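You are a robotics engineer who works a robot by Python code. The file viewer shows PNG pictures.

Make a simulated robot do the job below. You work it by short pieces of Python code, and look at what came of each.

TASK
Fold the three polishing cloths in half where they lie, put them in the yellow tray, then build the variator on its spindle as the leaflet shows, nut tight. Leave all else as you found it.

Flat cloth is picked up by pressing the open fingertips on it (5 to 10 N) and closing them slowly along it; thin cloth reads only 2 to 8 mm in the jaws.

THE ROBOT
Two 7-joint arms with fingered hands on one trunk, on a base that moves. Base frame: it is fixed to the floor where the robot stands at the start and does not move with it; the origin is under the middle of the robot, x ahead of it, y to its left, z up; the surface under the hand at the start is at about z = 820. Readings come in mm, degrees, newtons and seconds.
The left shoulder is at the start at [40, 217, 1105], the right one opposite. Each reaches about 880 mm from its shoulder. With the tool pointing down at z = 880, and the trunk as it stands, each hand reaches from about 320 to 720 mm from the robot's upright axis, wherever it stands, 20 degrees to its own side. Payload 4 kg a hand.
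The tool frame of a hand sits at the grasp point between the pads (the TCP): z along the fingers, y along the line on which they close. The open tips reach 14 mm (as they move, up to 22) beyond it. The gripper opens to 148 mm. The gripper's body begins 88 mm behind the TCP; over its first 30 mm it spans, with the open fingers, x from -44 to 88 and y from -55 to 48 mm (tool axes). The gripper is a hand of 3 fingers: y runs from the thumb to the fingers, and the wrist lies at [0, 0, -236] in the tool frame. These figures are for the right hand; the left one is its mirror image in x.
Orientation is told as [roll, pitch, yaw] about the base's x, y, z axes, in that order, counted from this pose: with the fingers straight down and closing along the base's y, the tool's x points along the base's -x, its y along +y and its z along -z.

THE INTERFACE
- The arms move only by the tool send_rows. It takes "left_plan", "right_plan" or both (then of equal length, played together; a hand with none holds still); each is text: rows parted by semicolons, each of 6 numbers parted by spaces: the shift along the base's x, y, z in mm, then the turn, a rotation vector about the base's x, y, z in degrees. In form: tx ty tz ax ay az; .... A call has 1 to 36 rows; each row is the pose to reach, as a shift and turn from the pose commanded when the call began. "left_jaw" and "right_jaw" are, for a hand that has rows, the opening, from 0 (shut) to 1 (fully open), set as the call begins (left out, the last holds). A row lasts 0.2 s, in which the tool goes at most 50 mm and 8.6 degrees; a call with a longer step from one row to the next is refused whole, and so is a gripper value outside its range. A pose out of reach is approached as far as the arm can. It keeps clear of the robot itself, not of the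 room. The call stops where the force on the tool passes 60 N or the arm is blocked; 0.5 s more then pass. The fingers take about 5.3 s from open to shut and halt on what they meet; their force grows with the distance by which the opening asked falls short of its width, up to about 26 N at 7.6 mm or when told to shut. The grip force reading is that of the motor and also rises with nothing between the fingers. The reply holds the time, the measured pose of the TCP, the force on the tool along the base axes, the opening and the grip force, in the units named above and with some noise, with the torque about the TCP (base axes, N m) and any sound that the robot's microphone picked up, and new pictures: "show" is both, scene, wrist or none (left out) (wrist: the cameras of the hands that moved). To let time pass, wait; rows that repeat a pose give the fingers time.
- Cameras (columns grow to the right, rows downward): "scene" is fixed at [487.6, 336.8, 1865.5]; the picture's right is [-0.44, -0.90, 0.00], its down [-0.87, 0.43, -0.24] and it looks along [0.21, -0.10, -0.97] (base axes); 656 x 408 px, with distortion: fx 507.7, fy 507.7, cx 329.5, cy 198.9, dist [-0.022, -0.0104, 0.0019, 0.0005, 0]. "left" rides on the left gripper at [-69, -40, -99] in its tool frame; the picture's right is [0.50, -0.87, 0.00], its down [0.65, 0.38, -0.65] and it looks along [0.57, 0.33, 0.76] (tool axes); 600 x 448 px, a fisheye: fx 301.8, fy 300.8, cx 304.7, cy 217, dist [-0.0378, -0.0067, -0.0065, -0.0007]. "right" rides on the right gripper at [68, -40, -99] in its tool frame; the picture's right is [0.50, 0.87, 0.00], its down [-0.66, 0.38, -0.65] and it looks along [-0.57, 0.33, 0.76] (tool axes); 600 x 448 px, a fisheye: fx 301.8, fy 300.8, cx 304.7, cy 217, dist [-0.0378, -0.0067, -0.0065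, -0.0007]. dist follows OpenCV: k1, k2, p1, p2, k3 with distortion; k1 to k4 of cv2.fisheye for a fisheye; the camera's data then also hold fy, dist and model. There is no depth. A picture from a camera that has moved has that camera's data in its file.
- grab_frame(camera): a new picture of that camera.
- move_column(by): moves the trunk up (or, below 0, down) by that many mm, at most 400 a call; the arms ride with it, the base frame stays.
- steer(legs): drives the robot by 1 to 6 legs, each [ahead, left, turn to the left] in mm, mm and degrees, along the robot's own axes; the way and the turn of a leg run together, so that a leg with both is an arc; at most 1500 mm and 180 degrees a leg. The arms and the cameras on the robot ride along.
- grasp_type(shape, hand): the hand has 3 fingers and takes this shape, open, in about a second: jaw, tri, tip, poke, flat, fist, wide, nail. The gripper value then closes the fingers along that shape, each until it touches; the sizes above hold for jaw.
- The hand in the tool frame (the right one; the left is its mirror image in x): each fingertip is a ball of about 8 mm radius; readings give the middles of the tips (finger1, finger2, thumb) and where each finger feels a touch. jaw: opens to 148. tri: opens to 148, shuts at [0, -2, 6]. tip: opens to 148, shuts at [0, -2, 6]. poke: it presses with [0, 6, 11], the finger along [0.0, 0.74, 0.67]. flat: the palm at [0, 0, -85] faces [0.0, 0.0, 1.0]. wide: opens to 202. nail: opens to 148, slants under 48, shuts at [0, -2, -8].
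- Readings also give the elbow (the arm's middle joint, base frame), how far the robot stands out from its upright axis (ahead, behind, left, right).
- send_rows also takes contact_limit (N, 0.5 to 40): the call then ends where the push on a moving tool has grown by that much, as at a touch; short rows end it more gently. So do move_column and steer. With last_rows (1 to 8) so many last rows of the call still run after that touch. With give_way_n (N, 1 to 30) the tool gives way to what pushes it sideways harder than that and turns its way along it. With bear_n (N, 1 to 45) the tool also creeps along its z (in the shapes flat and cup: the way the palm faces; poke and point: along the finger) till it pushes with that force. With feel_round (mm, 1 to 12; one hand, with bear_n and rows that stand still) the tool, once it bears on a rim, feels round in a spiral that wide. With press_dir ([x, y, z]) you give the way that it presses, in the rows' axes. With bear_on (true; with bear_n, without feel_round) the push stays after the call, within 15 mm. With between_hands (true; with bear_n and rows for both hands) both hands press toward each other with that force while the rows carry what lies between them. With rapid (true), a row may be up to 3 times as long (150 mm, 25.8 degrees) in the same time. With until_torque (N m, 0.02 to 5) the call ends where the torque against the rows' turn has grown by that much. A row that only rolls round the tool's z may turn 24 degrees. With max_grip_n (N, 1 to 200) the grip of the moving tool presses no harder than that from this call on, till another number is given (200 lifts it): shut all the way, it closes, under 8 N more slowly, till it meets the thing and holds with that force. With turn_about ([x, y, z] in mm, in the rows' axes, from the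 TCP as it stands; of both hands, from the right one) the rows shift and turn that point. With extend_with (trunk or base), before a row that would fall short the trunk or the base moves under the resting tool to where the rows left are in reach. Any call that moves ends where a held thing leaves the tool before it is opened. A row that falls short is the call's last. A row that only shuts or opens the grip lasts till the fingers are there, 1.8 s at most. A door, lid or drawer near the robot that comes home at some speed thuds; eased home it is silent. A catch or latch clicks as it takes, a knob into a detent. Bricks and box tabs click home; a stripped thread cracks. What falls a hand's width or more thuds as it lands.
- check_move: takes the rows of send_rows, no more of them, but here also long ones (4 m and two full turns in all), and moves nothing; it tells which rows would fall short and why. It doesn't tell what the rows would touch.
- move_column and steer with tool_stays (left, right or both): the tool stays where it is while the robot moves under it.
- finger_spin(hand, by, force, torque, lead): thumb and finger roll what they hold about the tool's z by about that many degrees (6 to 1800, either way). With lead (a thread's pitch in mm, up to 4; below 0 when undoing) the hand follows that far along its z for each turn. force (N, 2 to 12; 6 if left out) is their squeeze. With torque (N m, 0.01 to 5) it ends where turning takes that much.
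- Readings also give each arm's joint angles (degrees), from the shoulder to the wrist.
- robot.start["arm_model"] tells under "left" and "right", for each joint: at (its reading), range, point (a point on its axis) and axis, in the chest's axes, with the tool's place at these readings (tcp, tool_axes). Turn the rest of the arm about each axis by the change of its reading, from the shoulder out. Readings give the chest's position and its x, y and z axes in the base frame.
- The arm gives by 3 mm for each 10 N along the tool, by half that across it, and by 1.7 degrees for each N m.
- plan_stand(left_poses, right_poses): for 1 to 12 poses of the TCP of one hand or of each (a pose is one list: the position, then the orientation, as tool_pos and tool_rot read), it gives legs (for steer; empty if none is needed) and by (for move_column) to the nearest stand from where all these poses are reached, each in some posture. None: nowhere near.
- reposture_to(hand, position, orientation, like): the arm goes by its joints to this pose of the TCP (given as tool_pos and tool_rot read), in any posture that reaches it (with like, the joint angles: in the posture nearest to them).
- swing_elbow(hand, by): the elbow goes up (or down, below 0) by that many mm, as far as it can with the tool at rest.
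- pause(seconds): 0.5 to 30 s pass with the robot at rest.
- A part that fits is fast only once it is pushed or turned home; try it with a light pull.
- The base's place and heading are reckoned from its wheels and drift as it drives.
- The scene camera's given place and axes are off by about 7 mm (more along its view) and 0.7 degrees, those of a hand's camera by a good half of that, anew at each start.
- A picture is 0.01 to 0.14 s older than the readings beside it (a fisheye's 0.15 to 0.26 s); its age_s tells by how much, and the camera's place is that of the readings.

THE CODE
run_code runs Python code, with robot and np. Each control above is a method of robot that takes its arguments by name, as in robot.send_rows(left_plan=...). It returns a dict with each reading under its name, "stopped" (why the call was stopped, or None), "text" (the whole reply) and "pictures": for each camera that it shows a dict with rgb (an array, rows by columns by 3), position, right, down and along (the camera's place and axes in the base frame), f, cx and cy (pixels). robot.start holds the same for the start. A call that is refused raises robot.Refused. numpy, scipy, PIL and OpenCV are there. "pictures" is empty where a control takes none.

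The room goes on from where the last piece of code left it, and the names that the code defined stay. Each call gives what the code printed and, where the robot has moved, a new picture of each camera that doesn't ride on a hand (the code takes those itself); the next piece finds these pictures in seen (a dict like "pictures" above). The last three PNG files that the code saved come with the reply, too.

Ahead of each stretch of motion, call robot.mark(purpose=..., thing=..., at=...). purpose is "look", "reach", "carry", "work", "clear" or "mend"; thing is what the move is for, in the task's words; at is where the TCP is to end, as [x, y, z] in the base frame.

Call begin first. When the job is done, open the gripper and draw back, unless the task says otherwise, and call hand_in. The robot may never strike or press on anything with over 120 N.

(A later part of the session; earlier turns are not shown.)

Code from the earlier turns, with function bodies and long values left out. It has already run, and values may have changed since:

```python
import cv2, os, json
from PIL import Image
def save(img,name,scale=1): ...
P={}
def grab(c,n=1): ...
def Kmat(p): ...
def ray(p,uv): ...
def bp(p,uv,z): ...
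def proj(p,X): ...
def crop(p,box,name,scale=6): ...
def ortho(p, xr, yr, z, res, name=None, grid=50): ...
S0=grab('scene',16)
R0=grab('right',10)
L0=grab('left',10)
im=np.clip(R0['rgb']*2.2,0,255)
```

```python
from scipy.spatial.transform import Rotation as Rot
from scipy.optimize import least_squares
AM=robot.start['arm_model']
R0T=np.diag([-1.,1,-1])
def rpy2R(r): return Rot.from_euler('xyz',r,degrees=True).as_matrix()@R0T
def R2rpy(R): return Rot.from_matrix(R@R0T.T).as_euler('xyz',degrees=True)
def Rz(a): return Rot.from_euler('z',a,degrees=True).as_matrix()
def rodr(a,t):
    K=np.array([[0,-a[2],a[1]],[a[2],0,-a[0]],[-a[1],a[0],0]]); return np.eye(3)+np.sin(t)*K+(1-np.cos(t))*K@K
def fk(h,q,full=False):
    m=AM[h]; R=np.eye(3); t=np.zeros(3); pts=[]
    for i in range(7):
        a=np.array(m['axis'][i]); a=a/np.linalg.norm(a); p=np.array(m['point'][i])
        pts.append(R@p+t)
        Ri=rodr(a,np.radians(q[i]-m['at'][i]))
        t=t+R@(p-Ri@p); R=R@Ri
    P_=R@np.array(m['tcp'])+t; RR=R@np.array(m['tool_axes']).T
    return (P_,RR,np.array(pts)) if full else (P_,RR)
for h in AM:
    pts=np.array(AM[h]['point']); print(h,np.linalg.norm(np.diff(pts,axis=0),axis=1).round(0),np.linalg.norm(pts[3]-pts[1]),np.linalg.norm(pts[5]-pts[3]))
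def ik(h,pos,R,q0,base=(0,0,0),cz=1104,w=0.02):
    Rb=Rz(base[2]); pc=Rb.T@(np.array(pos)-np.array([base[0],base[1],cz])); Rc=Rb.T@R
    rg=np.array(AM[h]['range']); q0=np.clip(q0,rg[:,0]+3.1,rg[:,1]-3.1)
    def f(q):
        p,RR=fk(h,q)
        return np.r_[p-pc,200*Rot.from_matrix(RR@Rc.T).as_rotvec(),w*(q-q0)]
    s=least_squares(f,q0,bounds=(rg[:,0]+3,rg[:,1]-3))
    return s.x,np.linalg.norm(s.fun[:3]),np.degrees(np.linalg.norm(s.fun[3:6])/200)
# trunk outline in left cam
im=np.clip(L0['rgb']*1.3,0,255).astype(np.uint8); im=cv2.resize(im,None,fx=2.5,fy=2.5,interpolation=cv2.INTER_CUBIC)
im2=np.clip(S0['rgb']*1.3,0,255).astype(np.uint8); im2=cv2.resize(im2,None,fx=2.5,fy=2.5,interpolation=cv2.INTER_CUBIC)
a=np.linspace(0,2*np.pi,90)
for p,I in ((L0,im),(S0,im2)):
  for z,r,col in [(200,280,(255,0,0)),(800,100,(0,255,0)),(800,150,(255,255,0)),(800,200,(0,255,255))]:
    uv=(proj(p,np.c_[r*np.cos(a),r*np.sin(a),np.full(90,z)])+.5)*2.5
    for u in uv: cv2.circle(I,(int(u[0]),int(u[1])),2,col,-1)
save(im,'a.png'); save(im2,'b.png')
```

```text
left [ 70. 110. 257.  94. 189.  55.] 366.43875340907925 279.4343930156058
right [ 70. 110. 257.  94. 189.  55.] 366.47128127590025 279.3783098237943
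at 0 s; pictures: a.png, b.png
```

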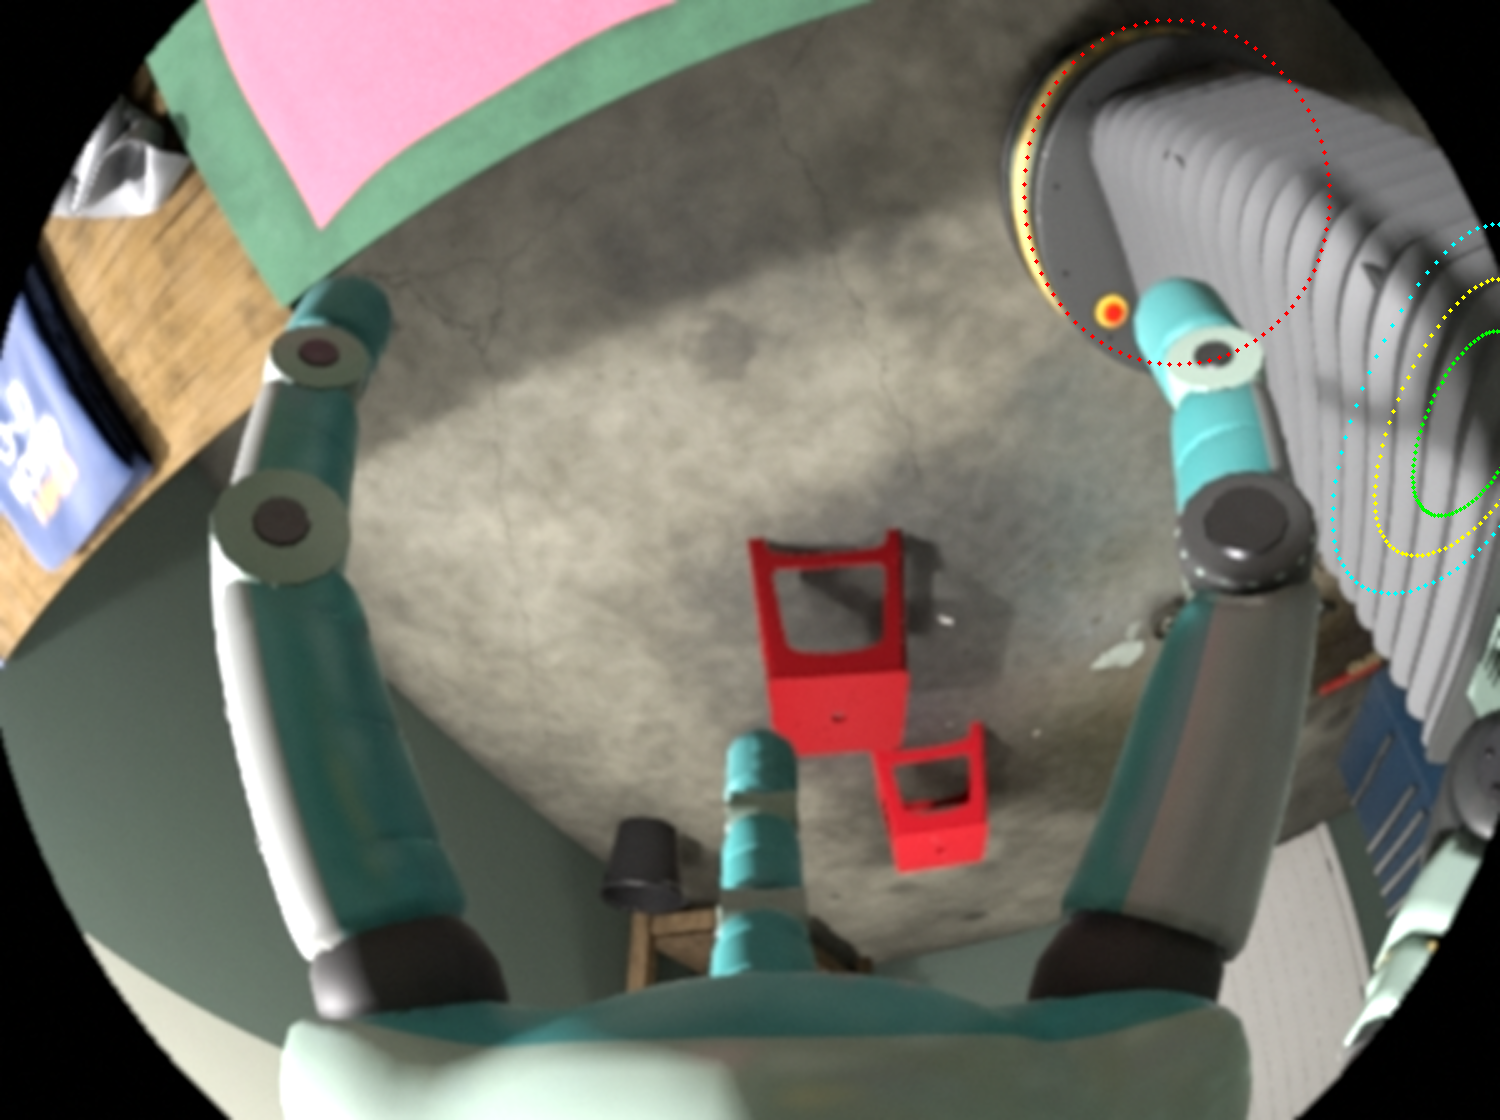

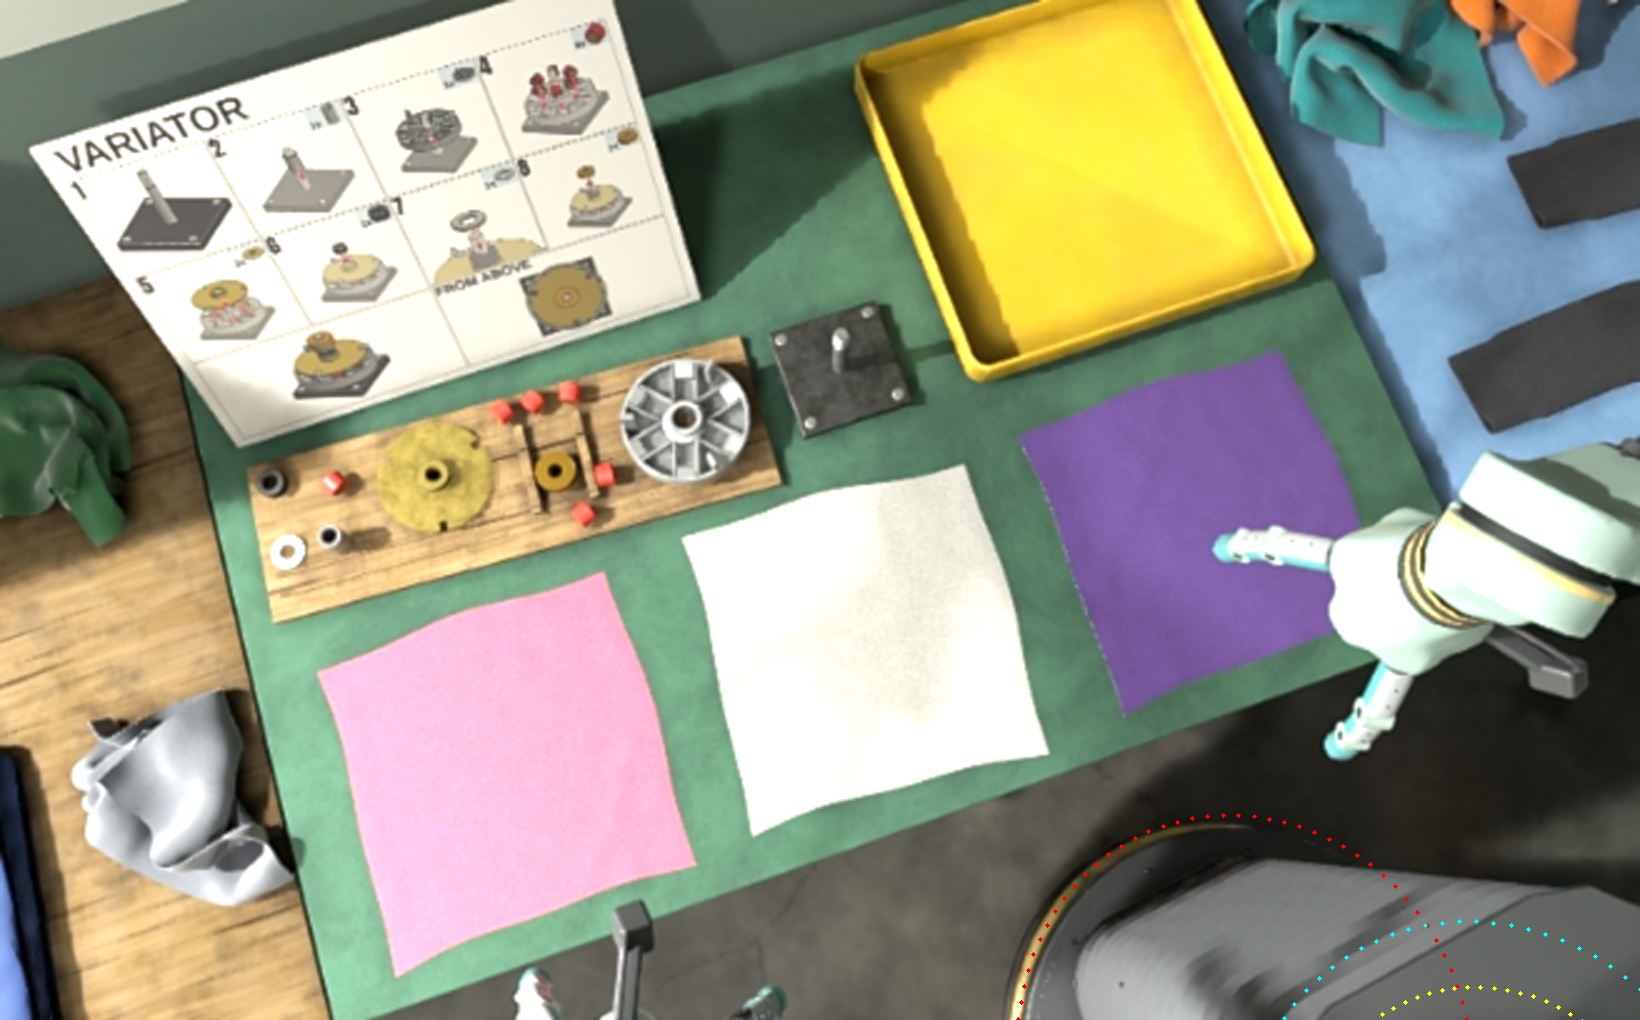

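```python
TA=-7.3
U=np.array([np.cos(np.radians(TA)),np.sin(np.radians(TA)),0]); V=np.array([-U[1],U[0],0]); Z=np.array([0,0,1.])
ortho(R0,(380,900),(-300,450),820,2,'a.png')
ortho(S0,(380,900),(-300,450),820,2,'b.png')
ortho(L0,(450,700),(400,850),820,2,'c.png')
```

```text
at 0 s; pictures: a.png, b.png, c.png
```

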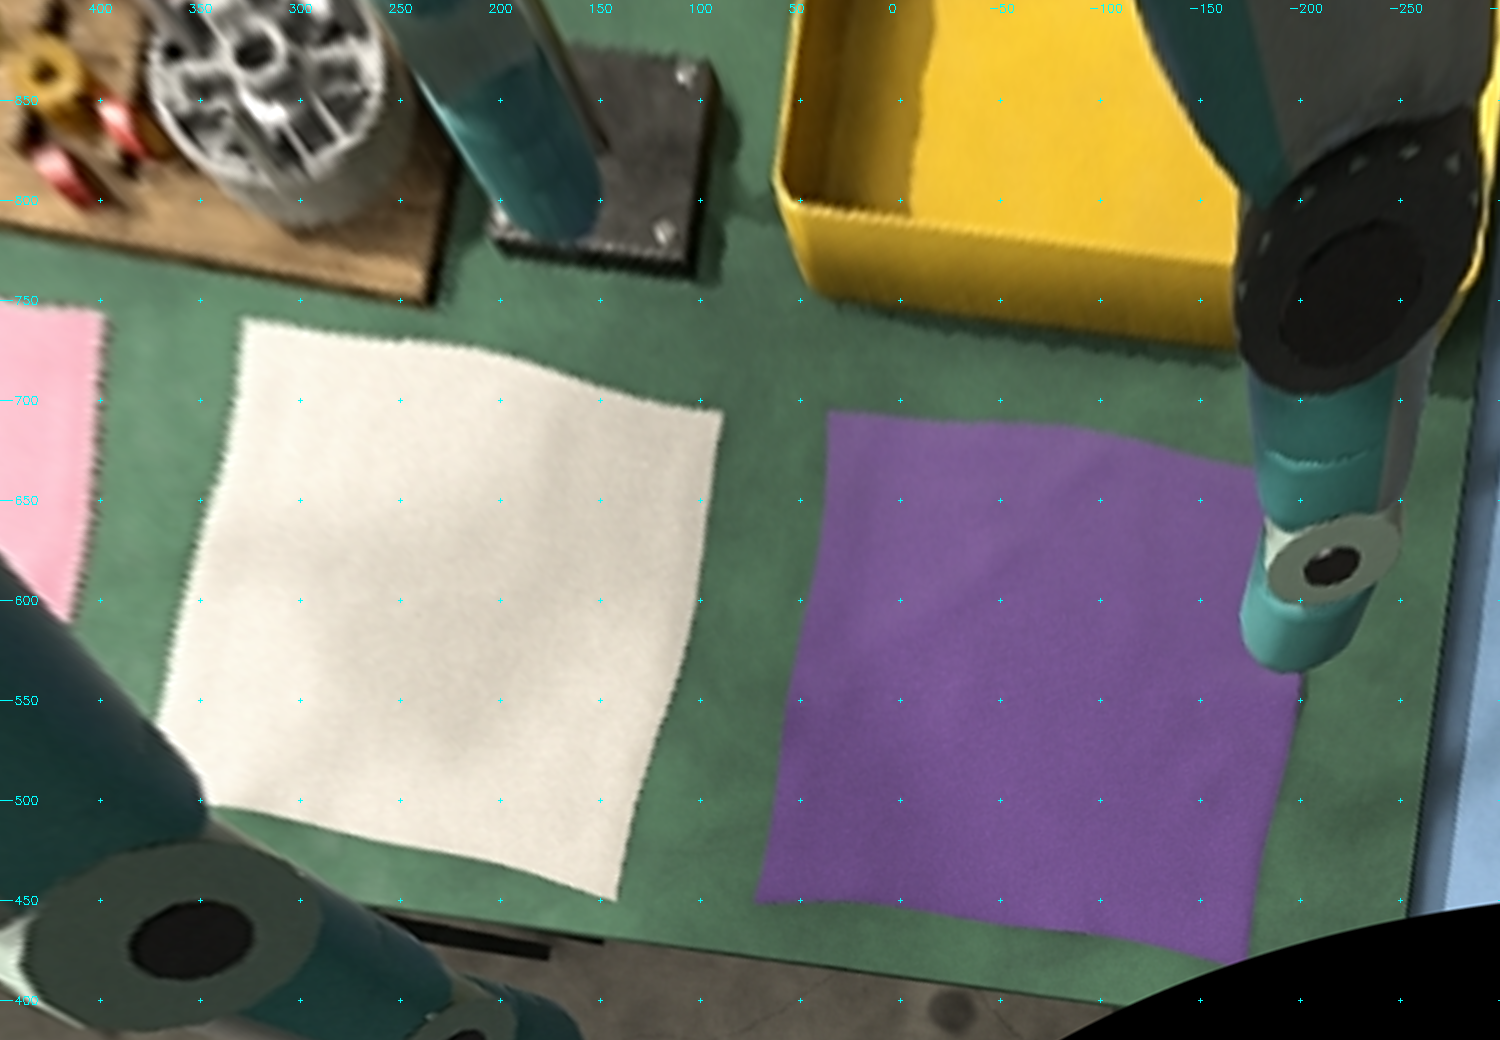

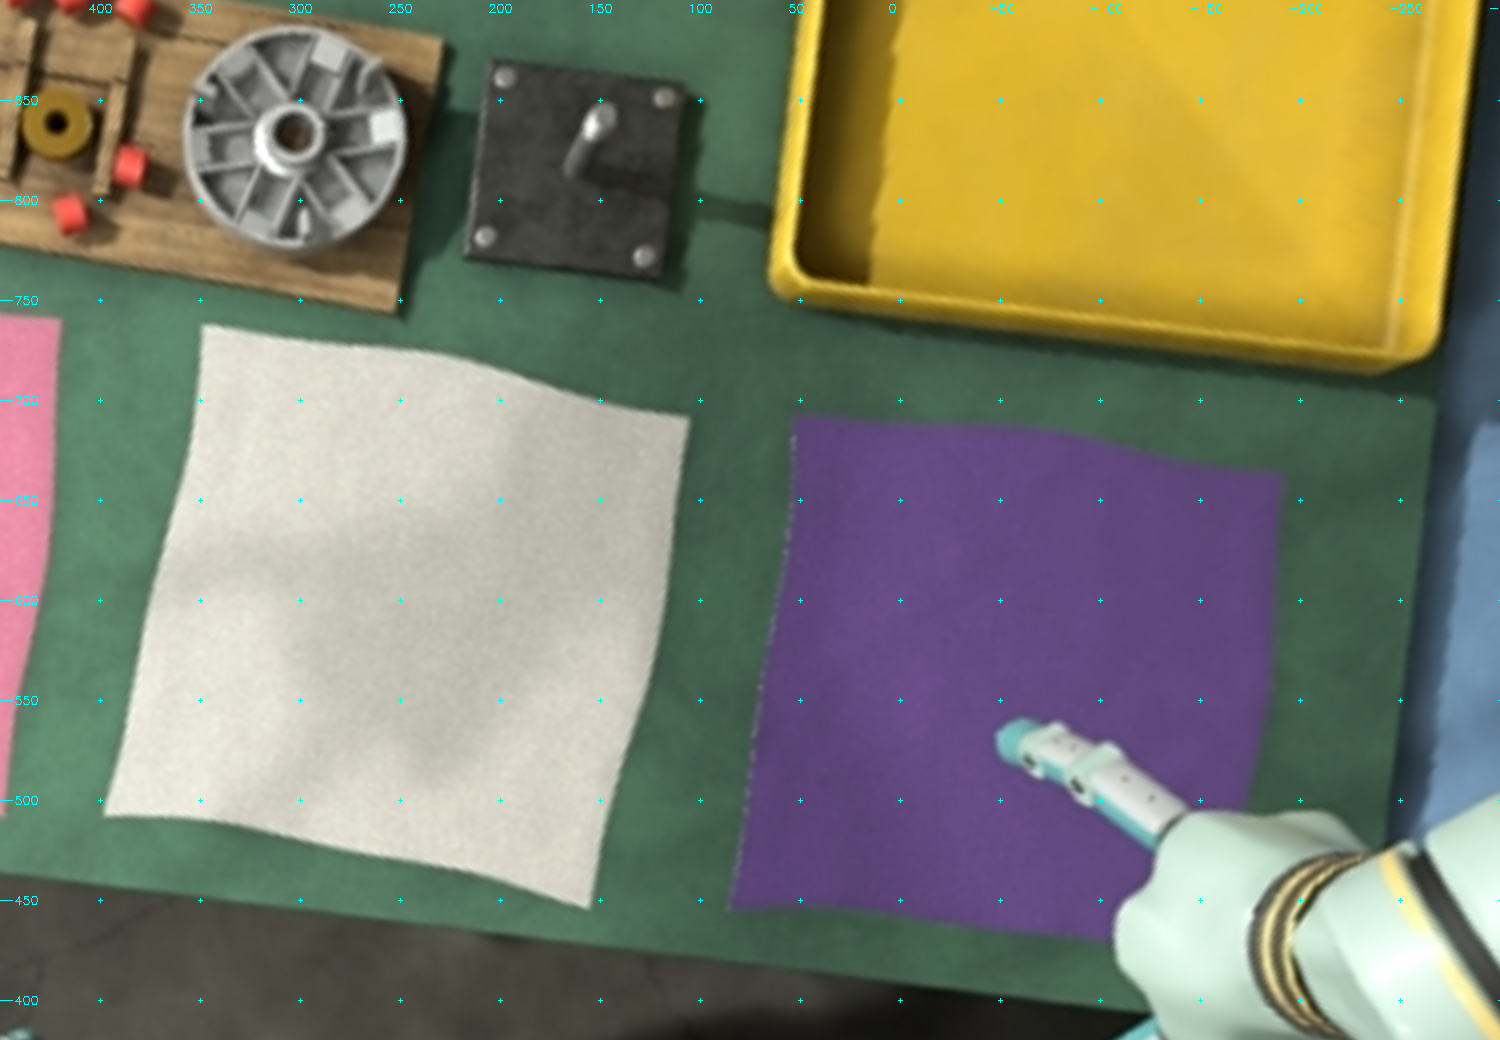

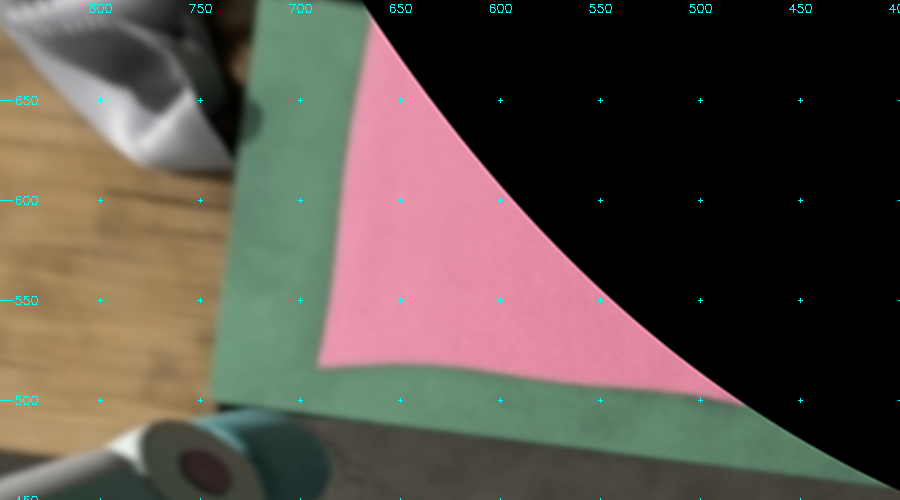

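```python
from scipy.spatial.transform import Slerp
from scipy.interpolate import CubicSpline, PchipInterpolator
ST=dict(robot.start)
def upd(r):
    for k,v in r.items():
        if k not in('pictures','text'): ST[k]=v
    return r
def pose(h): return np.array(ST[h+'_tool_pos'],float), rpy2R(ST[h+'_tool_rot'])
def Rt(yaw,tilt=0,axis=None):
    R=Rz(yaw)@R0T
    if tilt: R=rodr(V if axis is None else np.array(axis)/np.linalg.norm(axis),np.radians(-tilt))@R   # tilt>0: fingers point ahead
    return R
def T(u,v,z): return U*(u+409)+V*v+Z*z
def UV(p): p=np.array(p,float); p=np.r_[p,0][:3] if p.ndim==1 else p; return np.stack([p@U-409,p@V],-1)
def fmt(rows): return '; '.join(' '.join('%.2f'%x for x in r) for r in rows)
def rel(h,poses,ref=None):
    p0,R0_=ref if ref is not None else pose(h)
    return [np.r_[p-p0,Rot.from_matrix(R@R0_.T).as_rotvec(degrees=True)] for p,R in poses]
def ease(n,a=0.25):
    t=np.linspace(0,1,400); v=np.minimum(1,np.minimum(t,1-t)/max(a,1e-6)+0.15); s=np.cumsum(v); s=(s-s[0])/(s[-1]-s[0])
    return np.interp(np.arange(1,n+1)/n,t,s)
def dense(start,wps,rnd=25):
    # polyline through way points with rounded corners; returns dense pos, rot, and a cost measure in rows
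    Ps=[np.array(start[0],float)]+[np.array(w[0],float) for w in wps]; Rs=[start[1]]
    for w in wps: Rs.append(Rs[-1] if w[1] is None else w[1])
    pts=[];ks=[]
    n=len(Ps)
    for i in range(n-1):
        a,b=Ps[i],Ps[i+1]; L=np.linalg.norm(b-a)
        f0=0 if i==0 else min(rnd/max(L,1e-6),0.5); f1=0 if i==n-2 else min(rnd/max(L,1e-6),0.5)
        for t in np.linspace(f0,1-f1,30): pts.append(a+(b-a)*t); ks.append(i+t)
        if i<n-2:
            c=Ps[i+2]; L2=np.linalg.norm(c-b); g=min(rnd/max(L2,1e-6),0.5)
            A=a+(b-a)*(1-f1); C=b+(c-b)*g
            for t in np.linspace(0,1,14)[1:-1]:
                pts.append((1-t)**2*A+2*t*(1-t)*b+t*t*C); ks.append((1-t)**2*(i+1-f1)+2*t*(1-t)*(i+1)+t*t*(i+1+g))
    sl=Slerp(np.arange(n),Rot.from_matrix(np.array(Rs)))
    return np.array(pts),np.array(ks),sl
def mkpath(start,wps,step=40,astep=7,n=None,rnd=25,a=0.25):
    pts,ks,sl=dense(start,wps,rnd)
    rr=sl(ks); da=np.degrees((rr[1:]*rr[:-1].inv()).magnitude()); dp=np.linalg.norm(np.diff(pts,axis=0),axis=1)
    c=np.r_[0,np.cumsum(np.maximum(dp/step,da/astep)+1e-9)]
    need=int(np.ceil(c[-1]/np.diff(np.r_[0,ease(40,a)]).max()/40))
    n=max(need,1) if n is None else max(n,need)
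    s=ease(n,a)*c[-1]
    P_=np.stack([np.interp(s,c,pts[:,j]) for j in range(3)],1); K=np.clip(np.interp(s,c,ks),0,ks[-1])
    return [(P_[i],sl(K[i]).as_matrix()) for i in range(n)]
def plans(left=None,right=None,n=None,**kw):
    W={h:w for h,w in(('left',left),('right',right)) if w is not None}
    N=max(len(mkpath(pose(h),w,n=n,**kw)) for h,w in W.items())
    return {h:mkpath(pose(h),w,n=N,**kw) for h,w in W.items()}
def brief(r,hs=('left','right')):
    print('t',r.get('clock'),'stopped',r.get('stopped'))
    for h in hs:
        if h+'_tool_pos' in r: print(' ',h,r[h+'_tool_pos'],r[h+'_tool_rot'],'F',r[h+'_ft_force'],'T',r[h+'_ft_torque'],'open',r[h+'_opening'],'grip',r[h+'_grip_force'],'q',r[h+'_joint angles'])
    known=set(robot.start.keys())
    ex={k:v for k,v in r.items() if k not in known}
    if ex: print('  extra',ex)
    tl=[l for l in r['text'].split('\n') if l.split(':')[0] not in r]
    if tl: print('  text',tl)
def send(pl,hold=0,quiet=False,**kw):
    args={}
    for h,ps in pl.items():
        ps=list(ps)+[ps[-1]]*hold
        args[h+'_plan']=fmt(rel(h,ps))
    r=upd(robot.send_rows(**args,**kw))
    if not quiet: brief(r,list(pl))
    return r
def check(pl):
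    r=robot.check_move(**{h+'_plan':fmt(rel(h,ps)) for h,ps in pl.items()}); print(r['text']); return r
for yl in (90,-90):
    pl=plans(left=[((390,300,1030),Rt(yl)),((380,100,1000),Rt(2*yl*0.999))],right=[((380,-100,1000),Rt(0))],astep=8.4,a=0.1)
    print(yl,len(pl['left'])); check(pl)
# own IK
for h,y,yaws in(('left',100,[0,45,90,135,180]),('left',100,[0,-45,-90,-135,-180]),('right',-100,[0,45,90,135]),('right',-100,[0,-45,-90,-135,-180])):
    q=np.array(ST[h+'_joint angles'])
    for yw in yaws:
        q,e,ea=ik(h,(380,y,900),Rt(yw),q); print(h,yw,q.round(0),round(e,1),fk(h,q,True)[2][3].round(0))
```

```text
90 20
left hand would fall short: row 19, 20 (row 19: joint 1, 2 at its end (1 is at the shoulder); short by 9.0 mm and 4.0 degrees; another posture of the arm reaches the last pose; with extend_with the robot looks for a place from which the rows are in reach)
left fingertips at the last pose, as now bent (base frame): [[308.0, 58.0, 996.0], [450.0, 58.0, 996.0], [379.0, 181.0, 995.0]]
right fingertips at the last pose, as now bent (base frame): [[308.0, -60.0, 995.0], [450.0, -60.0, 995.0], [379.0, -183.0, 995.0]]
-90 20
left hand would fall short: row 13, 14, 15, 16, 17, 18, 19, 20 (row 13: joint 7 at its end (1 is at the shoulder); short by 13.0 mm and 6.0 degrees; another posture of the arm reaches the last pose; with extend_with the robot looks for a place from which the rows are in reach)
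left fingertips at the last pose, as now bent (base frame): [[308.0, 58.0, 996.0], [450.0, 58.0, 996.0], [378.0, 181.0, 995.0]]
right fingertips at the last pose, as now bent (base frame): [[308.0, -60.0, 995.0], [450.0, -60.0, 995.0], [379.0, -183.0, 995.0]]
left 0 [ -63.  144.   63.  129. -100.   73.  -25.] 23.2 [319. 408. 132.]
left 45 [ -63.  144.   63.  129. -100.   73.   20.] 23.2 [319. 408. 132.]
left 90 [ -63.  144.   63.  129. -100.   73.   65.] 23.2 [319. 408. 132.]
left 135 [ -63.  144.   63.  129. -100.   73.  110.] 23.2 [319. 408. 132.]
left 180 [ -63.  144.   63.  129. -100.   73.  155.] 23.2 [319. 408. 132.]
left 0 [ -63.  144.   63.  129. -100.   73.  -25.] 23.2 [319. 408. 132.]
left -45 [ -63.  144.   63.  128. -100.   73.  -70.] 23.2 [319. 408. 132.]
left -90 [ -63.  144.   63.  128. -100.   73. -115.] 23.2 [319. 408. 132.]
left -135 [ -63.  144.   63.  128. -100.   73. -160.] 23.2 [319. 408. 132.]
left -180 [ -61.  144.   56.  141. -120.   61. -169.] 23.9 [315. 409. 138.]
right 0 [  92.   31.  -87.  124. -123.  113.  146.] 0.0 [ 365. -379.   16.]
right 45 [  97.   31.  -92.  124. -118.  107.  104.] 0.0 [ 363. -379.   38.]
right 90 [ 101.   30.  -97.  124. -114.  101.   61.] 0.0 [ 361. -377.   58.]
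right 135 [ 104.   30. -101.  124. -111.   96.   18.] 0.0 [ 358. -375.   76.]
right 0 [  92.   31.  -87.  124. -123.  113.  146.] 0.0 [ 365. -379.   16.]
right -45 [  75.   27.  -65.  124. -151.  147.  169.] 0.0 [ 366. -358.  -73.]
right -90 [  67.   28.  -53.  109. -161.  161.  169.] 42.3 [ 352. -367. -110.]
right -135 [  68.   26.  -52.   83. -161.  161.  169.] 111.3 [ 356. -358. -111.]
right -180 [  88.   -6. -144.    5.  -99.  161.  169.] 166.2 [ 396. -161.  -36.]
at 0 s; pictures: scene
```

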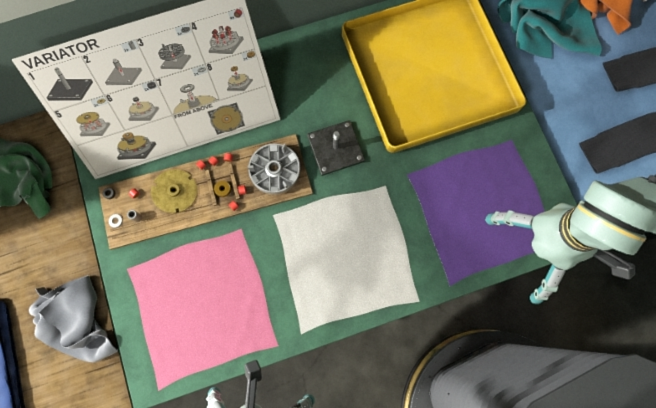

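```python
crop(dict(rgb=S0['rgb']*1.8),(390,310,656,408),'a.png',6)
for z in (200,250,300): print('bottom',z,bp(S0,[(438,378),(470,358),(500,343)],z).round(0).tolist())
for z in (800,850,900,950): print('top',z,bp(S0,[(530,400),(600,360),(636,354)],z).round(0).tolist())
for z in (200,250,300): print('Lbottom',z,bp(L0,[(436,55),(442,42),(470,34),(500,30),(452,110)],z).round(0).tolist())
qR=np.array(ST['right_joint angles'])
base=(*T(-240,30,0)[:2],TA)
for u,z,t in [(150,834,0),(150,975,0),(100,840,0),(565,975,40),(440,850,15),(380,850,0)]:
    q,e,ea=ik('right',T(u,-95,z),Rt(TA,t),qR,base); q2,e2,_=ik('left',T(u,95,z),Rt(180+TA,t),qR,base)
    print(u,z,t,q.round(0),round(e,1),q2.round(0),round(e2,1))
qa=np.array(ST['left_joint angles']); qb,e,_=ik('left',(395,75,1000),Rt(180),qR); print(qb,e)
for t in np.linspace(0,1,9):
    p,R,pts=fk('left',qa+(qb-qa)*t,True); print((p+[4,2,1104]).round(0),R[:,2].round(2),(pts[3]+[4,2,1104]).round(0))
```

```text
bottom 200 [[188.0, 107.0, 200.0], [196.0, -12.0, 200.0], [193.0, -120.0, 200.0]]
bottom 250 [[197.0, 114.0, 250.0], [204.0, -2.0, 250.0], [202.0, -107.0, 250.0]]
bottom 300 [[206.0, 121.0, 300.0], [213.0, 9.0, 300.0], [211.0, -93.0, 300.0]]
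top 800 [[179.0, 46.0, 800.0], [181.0, -122.0, 800.0], [157.0, -195.0, 800.0]]
top 850 [[193.0, 59.0, 850.0], [195.0, -100.0, 850.0], [173.0, -170.0, 850.0]]
top 900 [[208.0, 73.0, 900.0], [209.0, -79.0, 900.0], [188.0, -145.0, 900.0]]
top 950 [[222.0, 87.0, 950.0], [224.0, -57.0, 950.0], [204.0, -120.0, 950.0]]
Lbottom 200 [[145.0, 135.0, 200.0], [182.0, 94.0, 200.0], [177.0, -26.0, 200.0], [160.0, -168.0, 200.0], [-76.0, 148.0, 200.0]]
Lbottom 250 [[162.0, 151.0, 250.0], [197.0, 113.0, 250.0], [192.0, -2.0, 250.0], [176.0, -136.0, 250.0], [-47.0, 164.0, 250.0]]
Lbottom 300 [[179.0, 168.0, 300.0], [212.0, 131.0, 300.0], [208.0, 23.0, 300.0], [192.0, -104.0, 300.0], [-19.0, 179.0, 300.0]]
150 834 0 [  85.   35.  -92.  123. -130.  108.  144.] 0.0 [  85.   25.  -91.  119. -130.  109.  149.] 0.0
150 975 0 [ 102.   34.  -84.  120. -115.  118.  137.] 0.0 [ 101.   25.  -83.  116. -116.  118.  143.] 0.0
100 840 0 [  84.   35.  -90.  133. -131.  111.  152.] 0.0 [  83.   25.  -89.  129. -132.  113.  157.] 0.0
565 975 40 [  95.    8.  -90.   39. -129.   71.  107.] 0.0 [  95.   -1.  -92.   29. -127.   70.  106.] 0.0
440 850 15 [  89.   16.  -94.   59. -126.   90.  108.] 0.0 [  89.    8.  -94.   53. -126.   90.  110.] 0.0
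380 850 0 [  90.   16.  -96.   58. -119.  103.  100.] 0.0 [  90.    8.  -96.   53. -119.  104.  102.] 0.0
[ 103.84086139   26.21348097  -82.34531845  114.0522713  -113.59175133
  119.98265123  138.90272323] 0.003166155628509416
[ 398.  489. 1071.] [ 0.  0. -1.] [ 120.  482. 1345.]
[ 349.  521. 1031.] [ 0.04 -0.17 -0.99] [  61.  536. 1284.]
[331. 505. 975.] [ 0.06 -0.35 -0.94] [  39.  570. 1204.]
[345. 449. 929.] [ 0.03 -0.5  -0.86] [  60.  582. 1123.]
[373. 368. 908.] [-0.05 -0.59 -0.81] [ 117.  573. 1064.]
[398. 277. 916.] [-0.15 -0.58 -0.8 ] [ 196.  542. 1040.]
[410. 191. 941.] [-0.21 -0.46 -0.86] [ 276.  492. 1058.]
[407. 123. 972.] [-0.17 -0.26 -0.95] [ 339.  427. 1113.]
[ 399.   77. 1000.] [-0.  0. -1.] [ 369.  351. 1192.]
at 0 s; pictures: a.png
```

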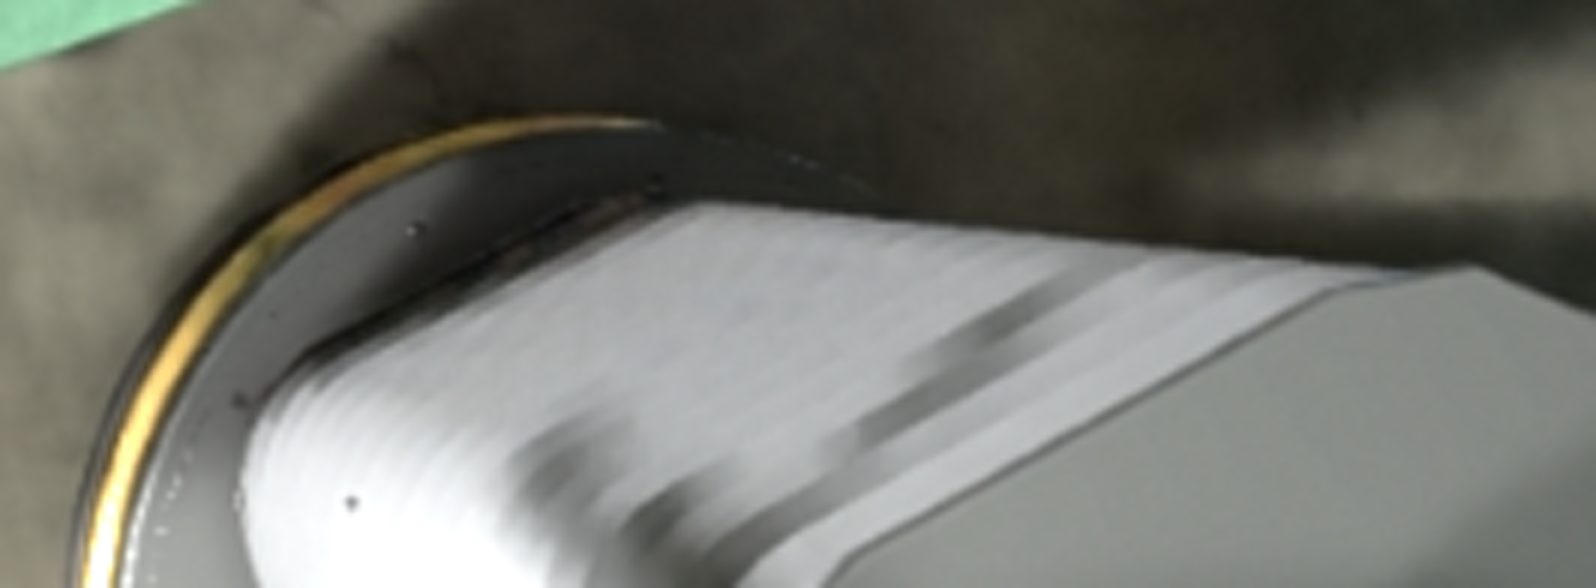

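```python
robot.mark(purpose='reach',thing='purple polishing cloth',at=[385,-120,1010])
r=send(plans(right=[((385,-120,1010),Rt(0))],n=7),right_jaw=0.41)
robot.mark(purpose='reach',thing='purple polishing cloth',at=[390,95,1010])
r=upd(robot.reposture_to(hand='left',position=[390,95,1010],orientation=[0,0,180],like=[102,26,-83,115,-114,119,139])); brief(r)
R1=grab('right',4); L1=grab('left',4)
save(np.clip(255*(R1['rgb']/255)**0.6,0,255),'a.png',2); save(np.clip(255*(L1['rgb']/255)**0.6,0,255),'b.png',2)
```

```text
t 2.9 stopped None
  right [383.7, -121.5, 1011.4] [0.0, 0.2, -0.2] F [0.1, -0.2, 0.1] T [0.06, 0.03, 0.0] open 61.3 grip 0.0 q [106.2, 33.9, -81.2, 120.1, -111.1, 121.6, 137.1]
  extra {"right joints allow a turn about the tool's z of": [60.0, -310.0]}
t 9.4 stopped None
  left [390.5, 94.7, 1009.6] [0.0, 0.0, 179.9] F [3.8, 3.2, 1.9] T [-0.64, 0.6, -0.02] open 147.8 grip 0.1 q [105.4, 29.2, -81.0, 117.5, -112.3, 121.4, 138.9]
  right [383.8, -122.4, 1011.1] [0.0, 0.2, -0.2] F [-0.2, 0.1, -0.5] T [0.03, -0.05, 0.0] open 61.3 grip 0.1 q [106.1, 33.8, -81.2, 120.3, -111.2, 121.6, 137.3]
at 9 s; pictures: scene, a.png, b.png
```

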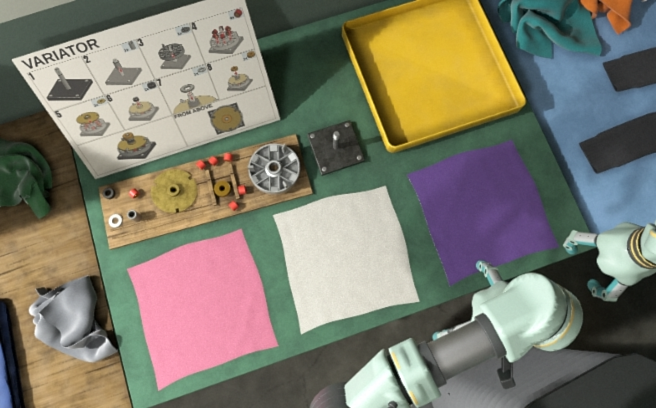

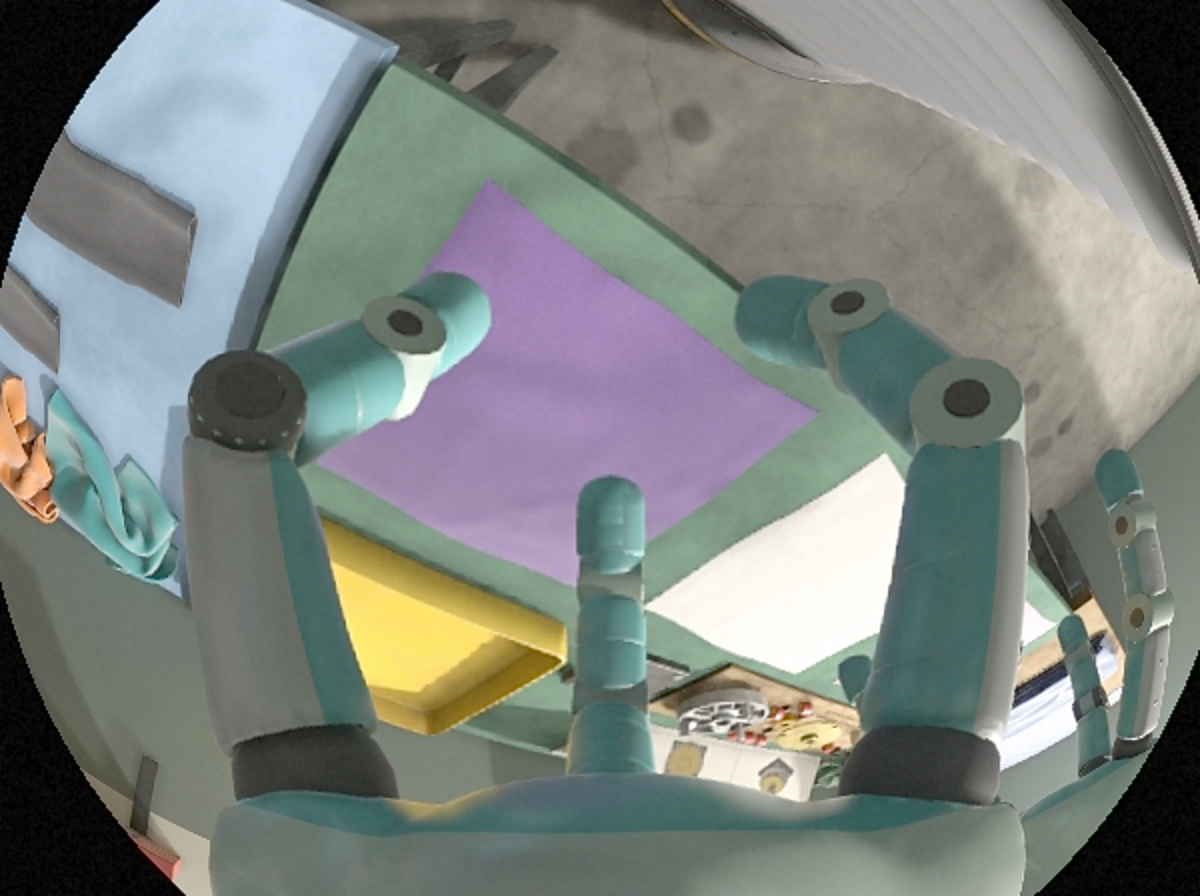

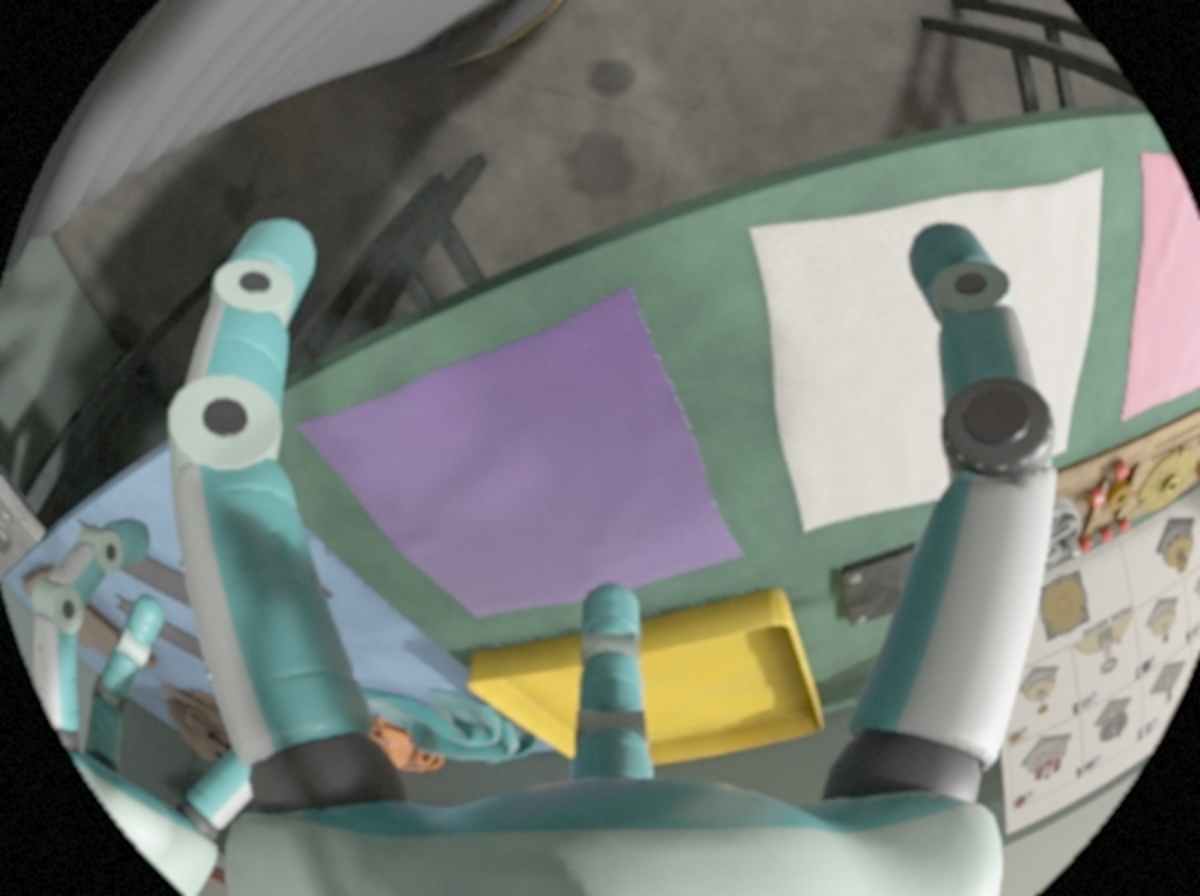

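```python
print('legs',UV(bp(L1,[(241,78),(461,10),(476,2)],0)).round(0).tolist(),UV(bp(R1,[(277,24),(256,11)],0)).round(0).tolist())
S1=grab('scene',10)
C0={'pNL':(449,72),'pFL':(694,37),'pFR':(664,-206),'pNR':(418,-173),'wNR':(450,142),'wFR':(694,89),'wFL':(741,329),'wNL':(496,384),'kNR':(494,436),'kFR':(743,400),'kFL':(768,648),'kNL':(517,690)}
def corner(p,X,z=821,R=22,res=3):
    # corner in a rectified patch
    im=ortho(p,(X[0]-R*2,X[0]+R*2),(X[1]-R*2,X[1]+R*2),z,res,grid=0).astype(np.float32)
    g=(im[...,0]+im[...,2]*0.5-im[...,1]*1.0).astype(np.float32); g=cv2.GaussianBlur(g,(0,0),2)
    c=np.array([[[R*2*res,R*2*res]]],np.float32)
    c=cv2.cornerSubPix(g,c,(int(R*res),)*2,(4,4),(3,60,0.01))
    c=cv2.cornerSubPix(g,c,(int(12*res),)*2,(6,6),(3,60,0.01))[0,0]
    return np.array([X[0]+R*2-c[1]/res,X[1]+R*2-c[0]/res,z]),im,c
OBS=[]
PICS={'S1':('scene',S1),'R0':('right',R0),'L0':('left',L0),'R1':('right',R1),'L1':('left',L1)}
vis={'S1':list(C0),'R0':['pNL','pFL','wNR','wFR','wFL','kFR'],'L0':['kNL'],'R1':['pNL','pFR','pNR','wNR','wFL'],'L1':['pNL','pFL','pFR','pNR','wNR','wFR','wNL','kNR','kFR']}
tiles=[]
for k,names in vis.items():
    p=PICS[k][1]
    for nme in names:
        X=np.array(C0[nme],float)+((0,13) if k=='S1' else 0)
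        c,im,cc=corner(p,X); OBS.append((k,nme,proj(p,c))); print(k,nme,c[:2].round(1))
        im=im.astype(np.uint8).copy(); cv2.drawMarker(im,(int(cc[0]),int(cc[1])),(255,0,0),0,14,1); cv2.putText(im,k+nme,(5,20),0,0.6,(0,0,0),2); tiles.append(cv2.resize(im,(180,180)))
while len(tiles)%9: tiles.append(tiles[0]*0)
save(np.vstack([np.hstack(tiles[i:i+9]) for i in range(0,len(tiles),9)]),'a.png')
```

```text
legs [[51.0, -148.0], [49.0, 751.0], [21.0, 837.0]] [[30.0, -159.0], [29.0, -251.0]]
S1 pNL [445.9  86.4]
S1 pFL [692.5  53.4]
S1 pFR [ 662.7 -191.1]
S1 pNR [ 414.2 -165.2]
S1 wNR [445.8 155.8]
S1 wFR [690.9 105.5]
S1 wFL [738.1 348.6]
S1 wNL [492.3 398.8]
S1 kNR [492.1 448. ]
S1 kFR [740.5 419.5]
S1 kFL [766.6 665.8]
S1 kNL [517.4 694.3]
R0 pNL [448.4  73. ]
R0 pFL [693.8  36.1]
R0 wNR [449.5 142.1]
R0 wFR [693.1  88.3]
R0 wFL [739.8 326.7]
R0 kFR [742.7 397.1]
L0 kNL [516.5 690.6]
R1 pNL [449.1  70.5]
R1 pFR [ 660.6 -211.2]
R1 pNR [ 416.1 -173.9]
R1 wNR [449.  139.1]
R1 wFL [737.1 320.7]
L1 pNL [452.3  72.5]
L1 pFL [700.2  38. ]
L1 pFR [ 669.1 -208.2]
L1 pNR [ 411.1 -177.4]
L1 wNR [452. 142.]
L1 wFR [699.7  90.4]
L1 wNL [500.9 385.7]
L1 kNR [499.8 434.1]
L1 kFR [747.3 405. ]
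at 9 s; pictures: a.png
```

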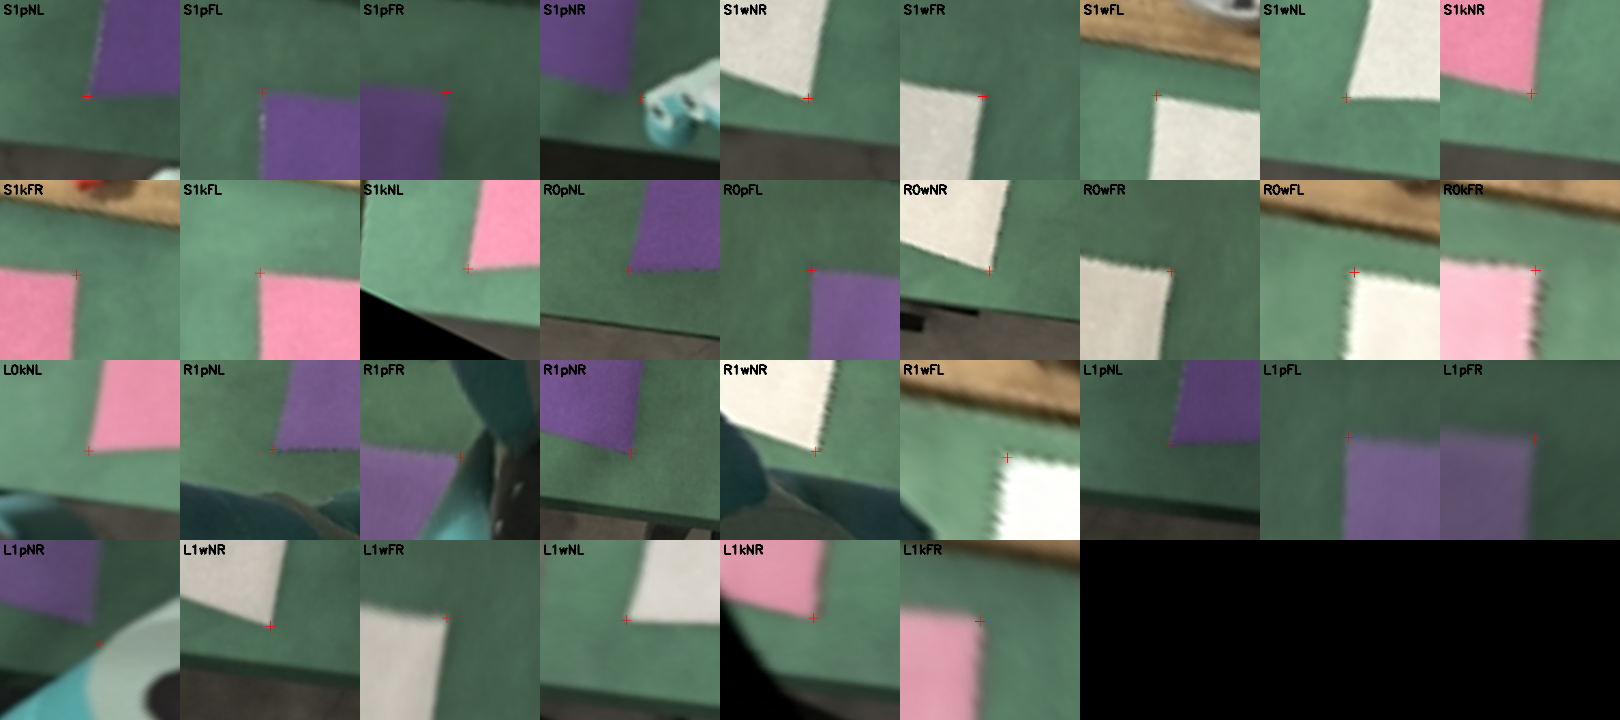

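```python
OBS=[o for o in OBS if (o[0],o[1]) not in (('S1','pNR'),('L1','pNR'),('R1','pFR'))]
CAL={c:np.zeros(6) for c in('scene','left','right')}
def fix(p,c,cal=None):
    d=CAL[c] if cal is None else cal
    q=dict(p); M=np.array([p['right'],p['down'],p['along']]).T
    u_,s_,vt=np.linalg.svd(M); M=u_@vt
    q['position']=np.array(p['position'])+M@d[:3]
    M2=M@Rot.from_rotvec(np.radians(d[3:])).as_matrix()
    q['right'],q['down'],q['along']=M2.T
    return q
names=list(C0)
def res(x):
    cal=dict(zip(('scene','left','right'),x[:18].reshape(3,6))); z=x[18]; P_=dict(zip(names,x[19:].reshape(-1,2)))
    out=[]
    for k,n,uv in OBS:
        c,p=PICS[k]; out+=list((proj(fix(p,c,cal[c]),np.r_[P_[n],z])-uv)/0.4)
    out+=list(cal['scene']/[5,5,8,.5,.5,.5])+list(cal['left']/[2.5,2.5,3,.3,.3,.3])+list(cal['right']/[2.5,2.5,3,.3,.3,.3])+[(z-821)/5]
    return np.array(out)
s=least_squares(res,np.r_[np.zeros(18),821,np.array([C0[n] for n in names]).ravel()])
print(s.x[:18].reshape(3,6).round(2),s.x[18],np.abs(s.fun).max(),np.std(s.fun))
CAL=dict(zip(('scene','left','right'),s.x[:18].reshape(3,6))); CP=dict(zip(names,s.x[19:].reshape(-1,2)))
print({k:v.round(1).tolist() for k,v in CP.items()})
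def orthoT(p,ur,vr,z,res,name=None,grid=50):
    q=dict(p); M=Rz(-TA)
    q['position']=M@np.array(p['position'])-[409,0,0]
    for k in('right','down','along'): q[k]=M@np.array(p[k])
    return ortho(q,ur,vr,z,res,name,grid)
_=orthoT(fix(S0,'scene'),(-20,660),(-230,830),821,1.5,'a.png')
```

```text
[[ 1.3  -2.2  -3.92  0.28  0.29  0.09]
 [ 1.   -4.14 -3.91  0.12  0.07 -0.03]
 [ 0.72 -0.6  -1.59 -0.4   0.47 -0.34]] 819.8120755365505 1.6553076234937827 0.47677406311401394
{'pNL': [448.0, 76.5], 'pFL': [696.5, 42.3], 'pFR': [665.6, -204.4], 'pNR': [416.8, -171.4], 'wNR': [447.9, 146.4], 'wFR': [695.4, 95.0], 'wFL': [742.6, 339.3], 'wNL': [496.3, 391.1], 'kNR': [495.6, 440.2], 'kFR': [744.8, 411.1], 'kFL': [771.7, 658.0], 'kNL': [521.4, 687.2]}
at 9 s; pictures: a.png
```

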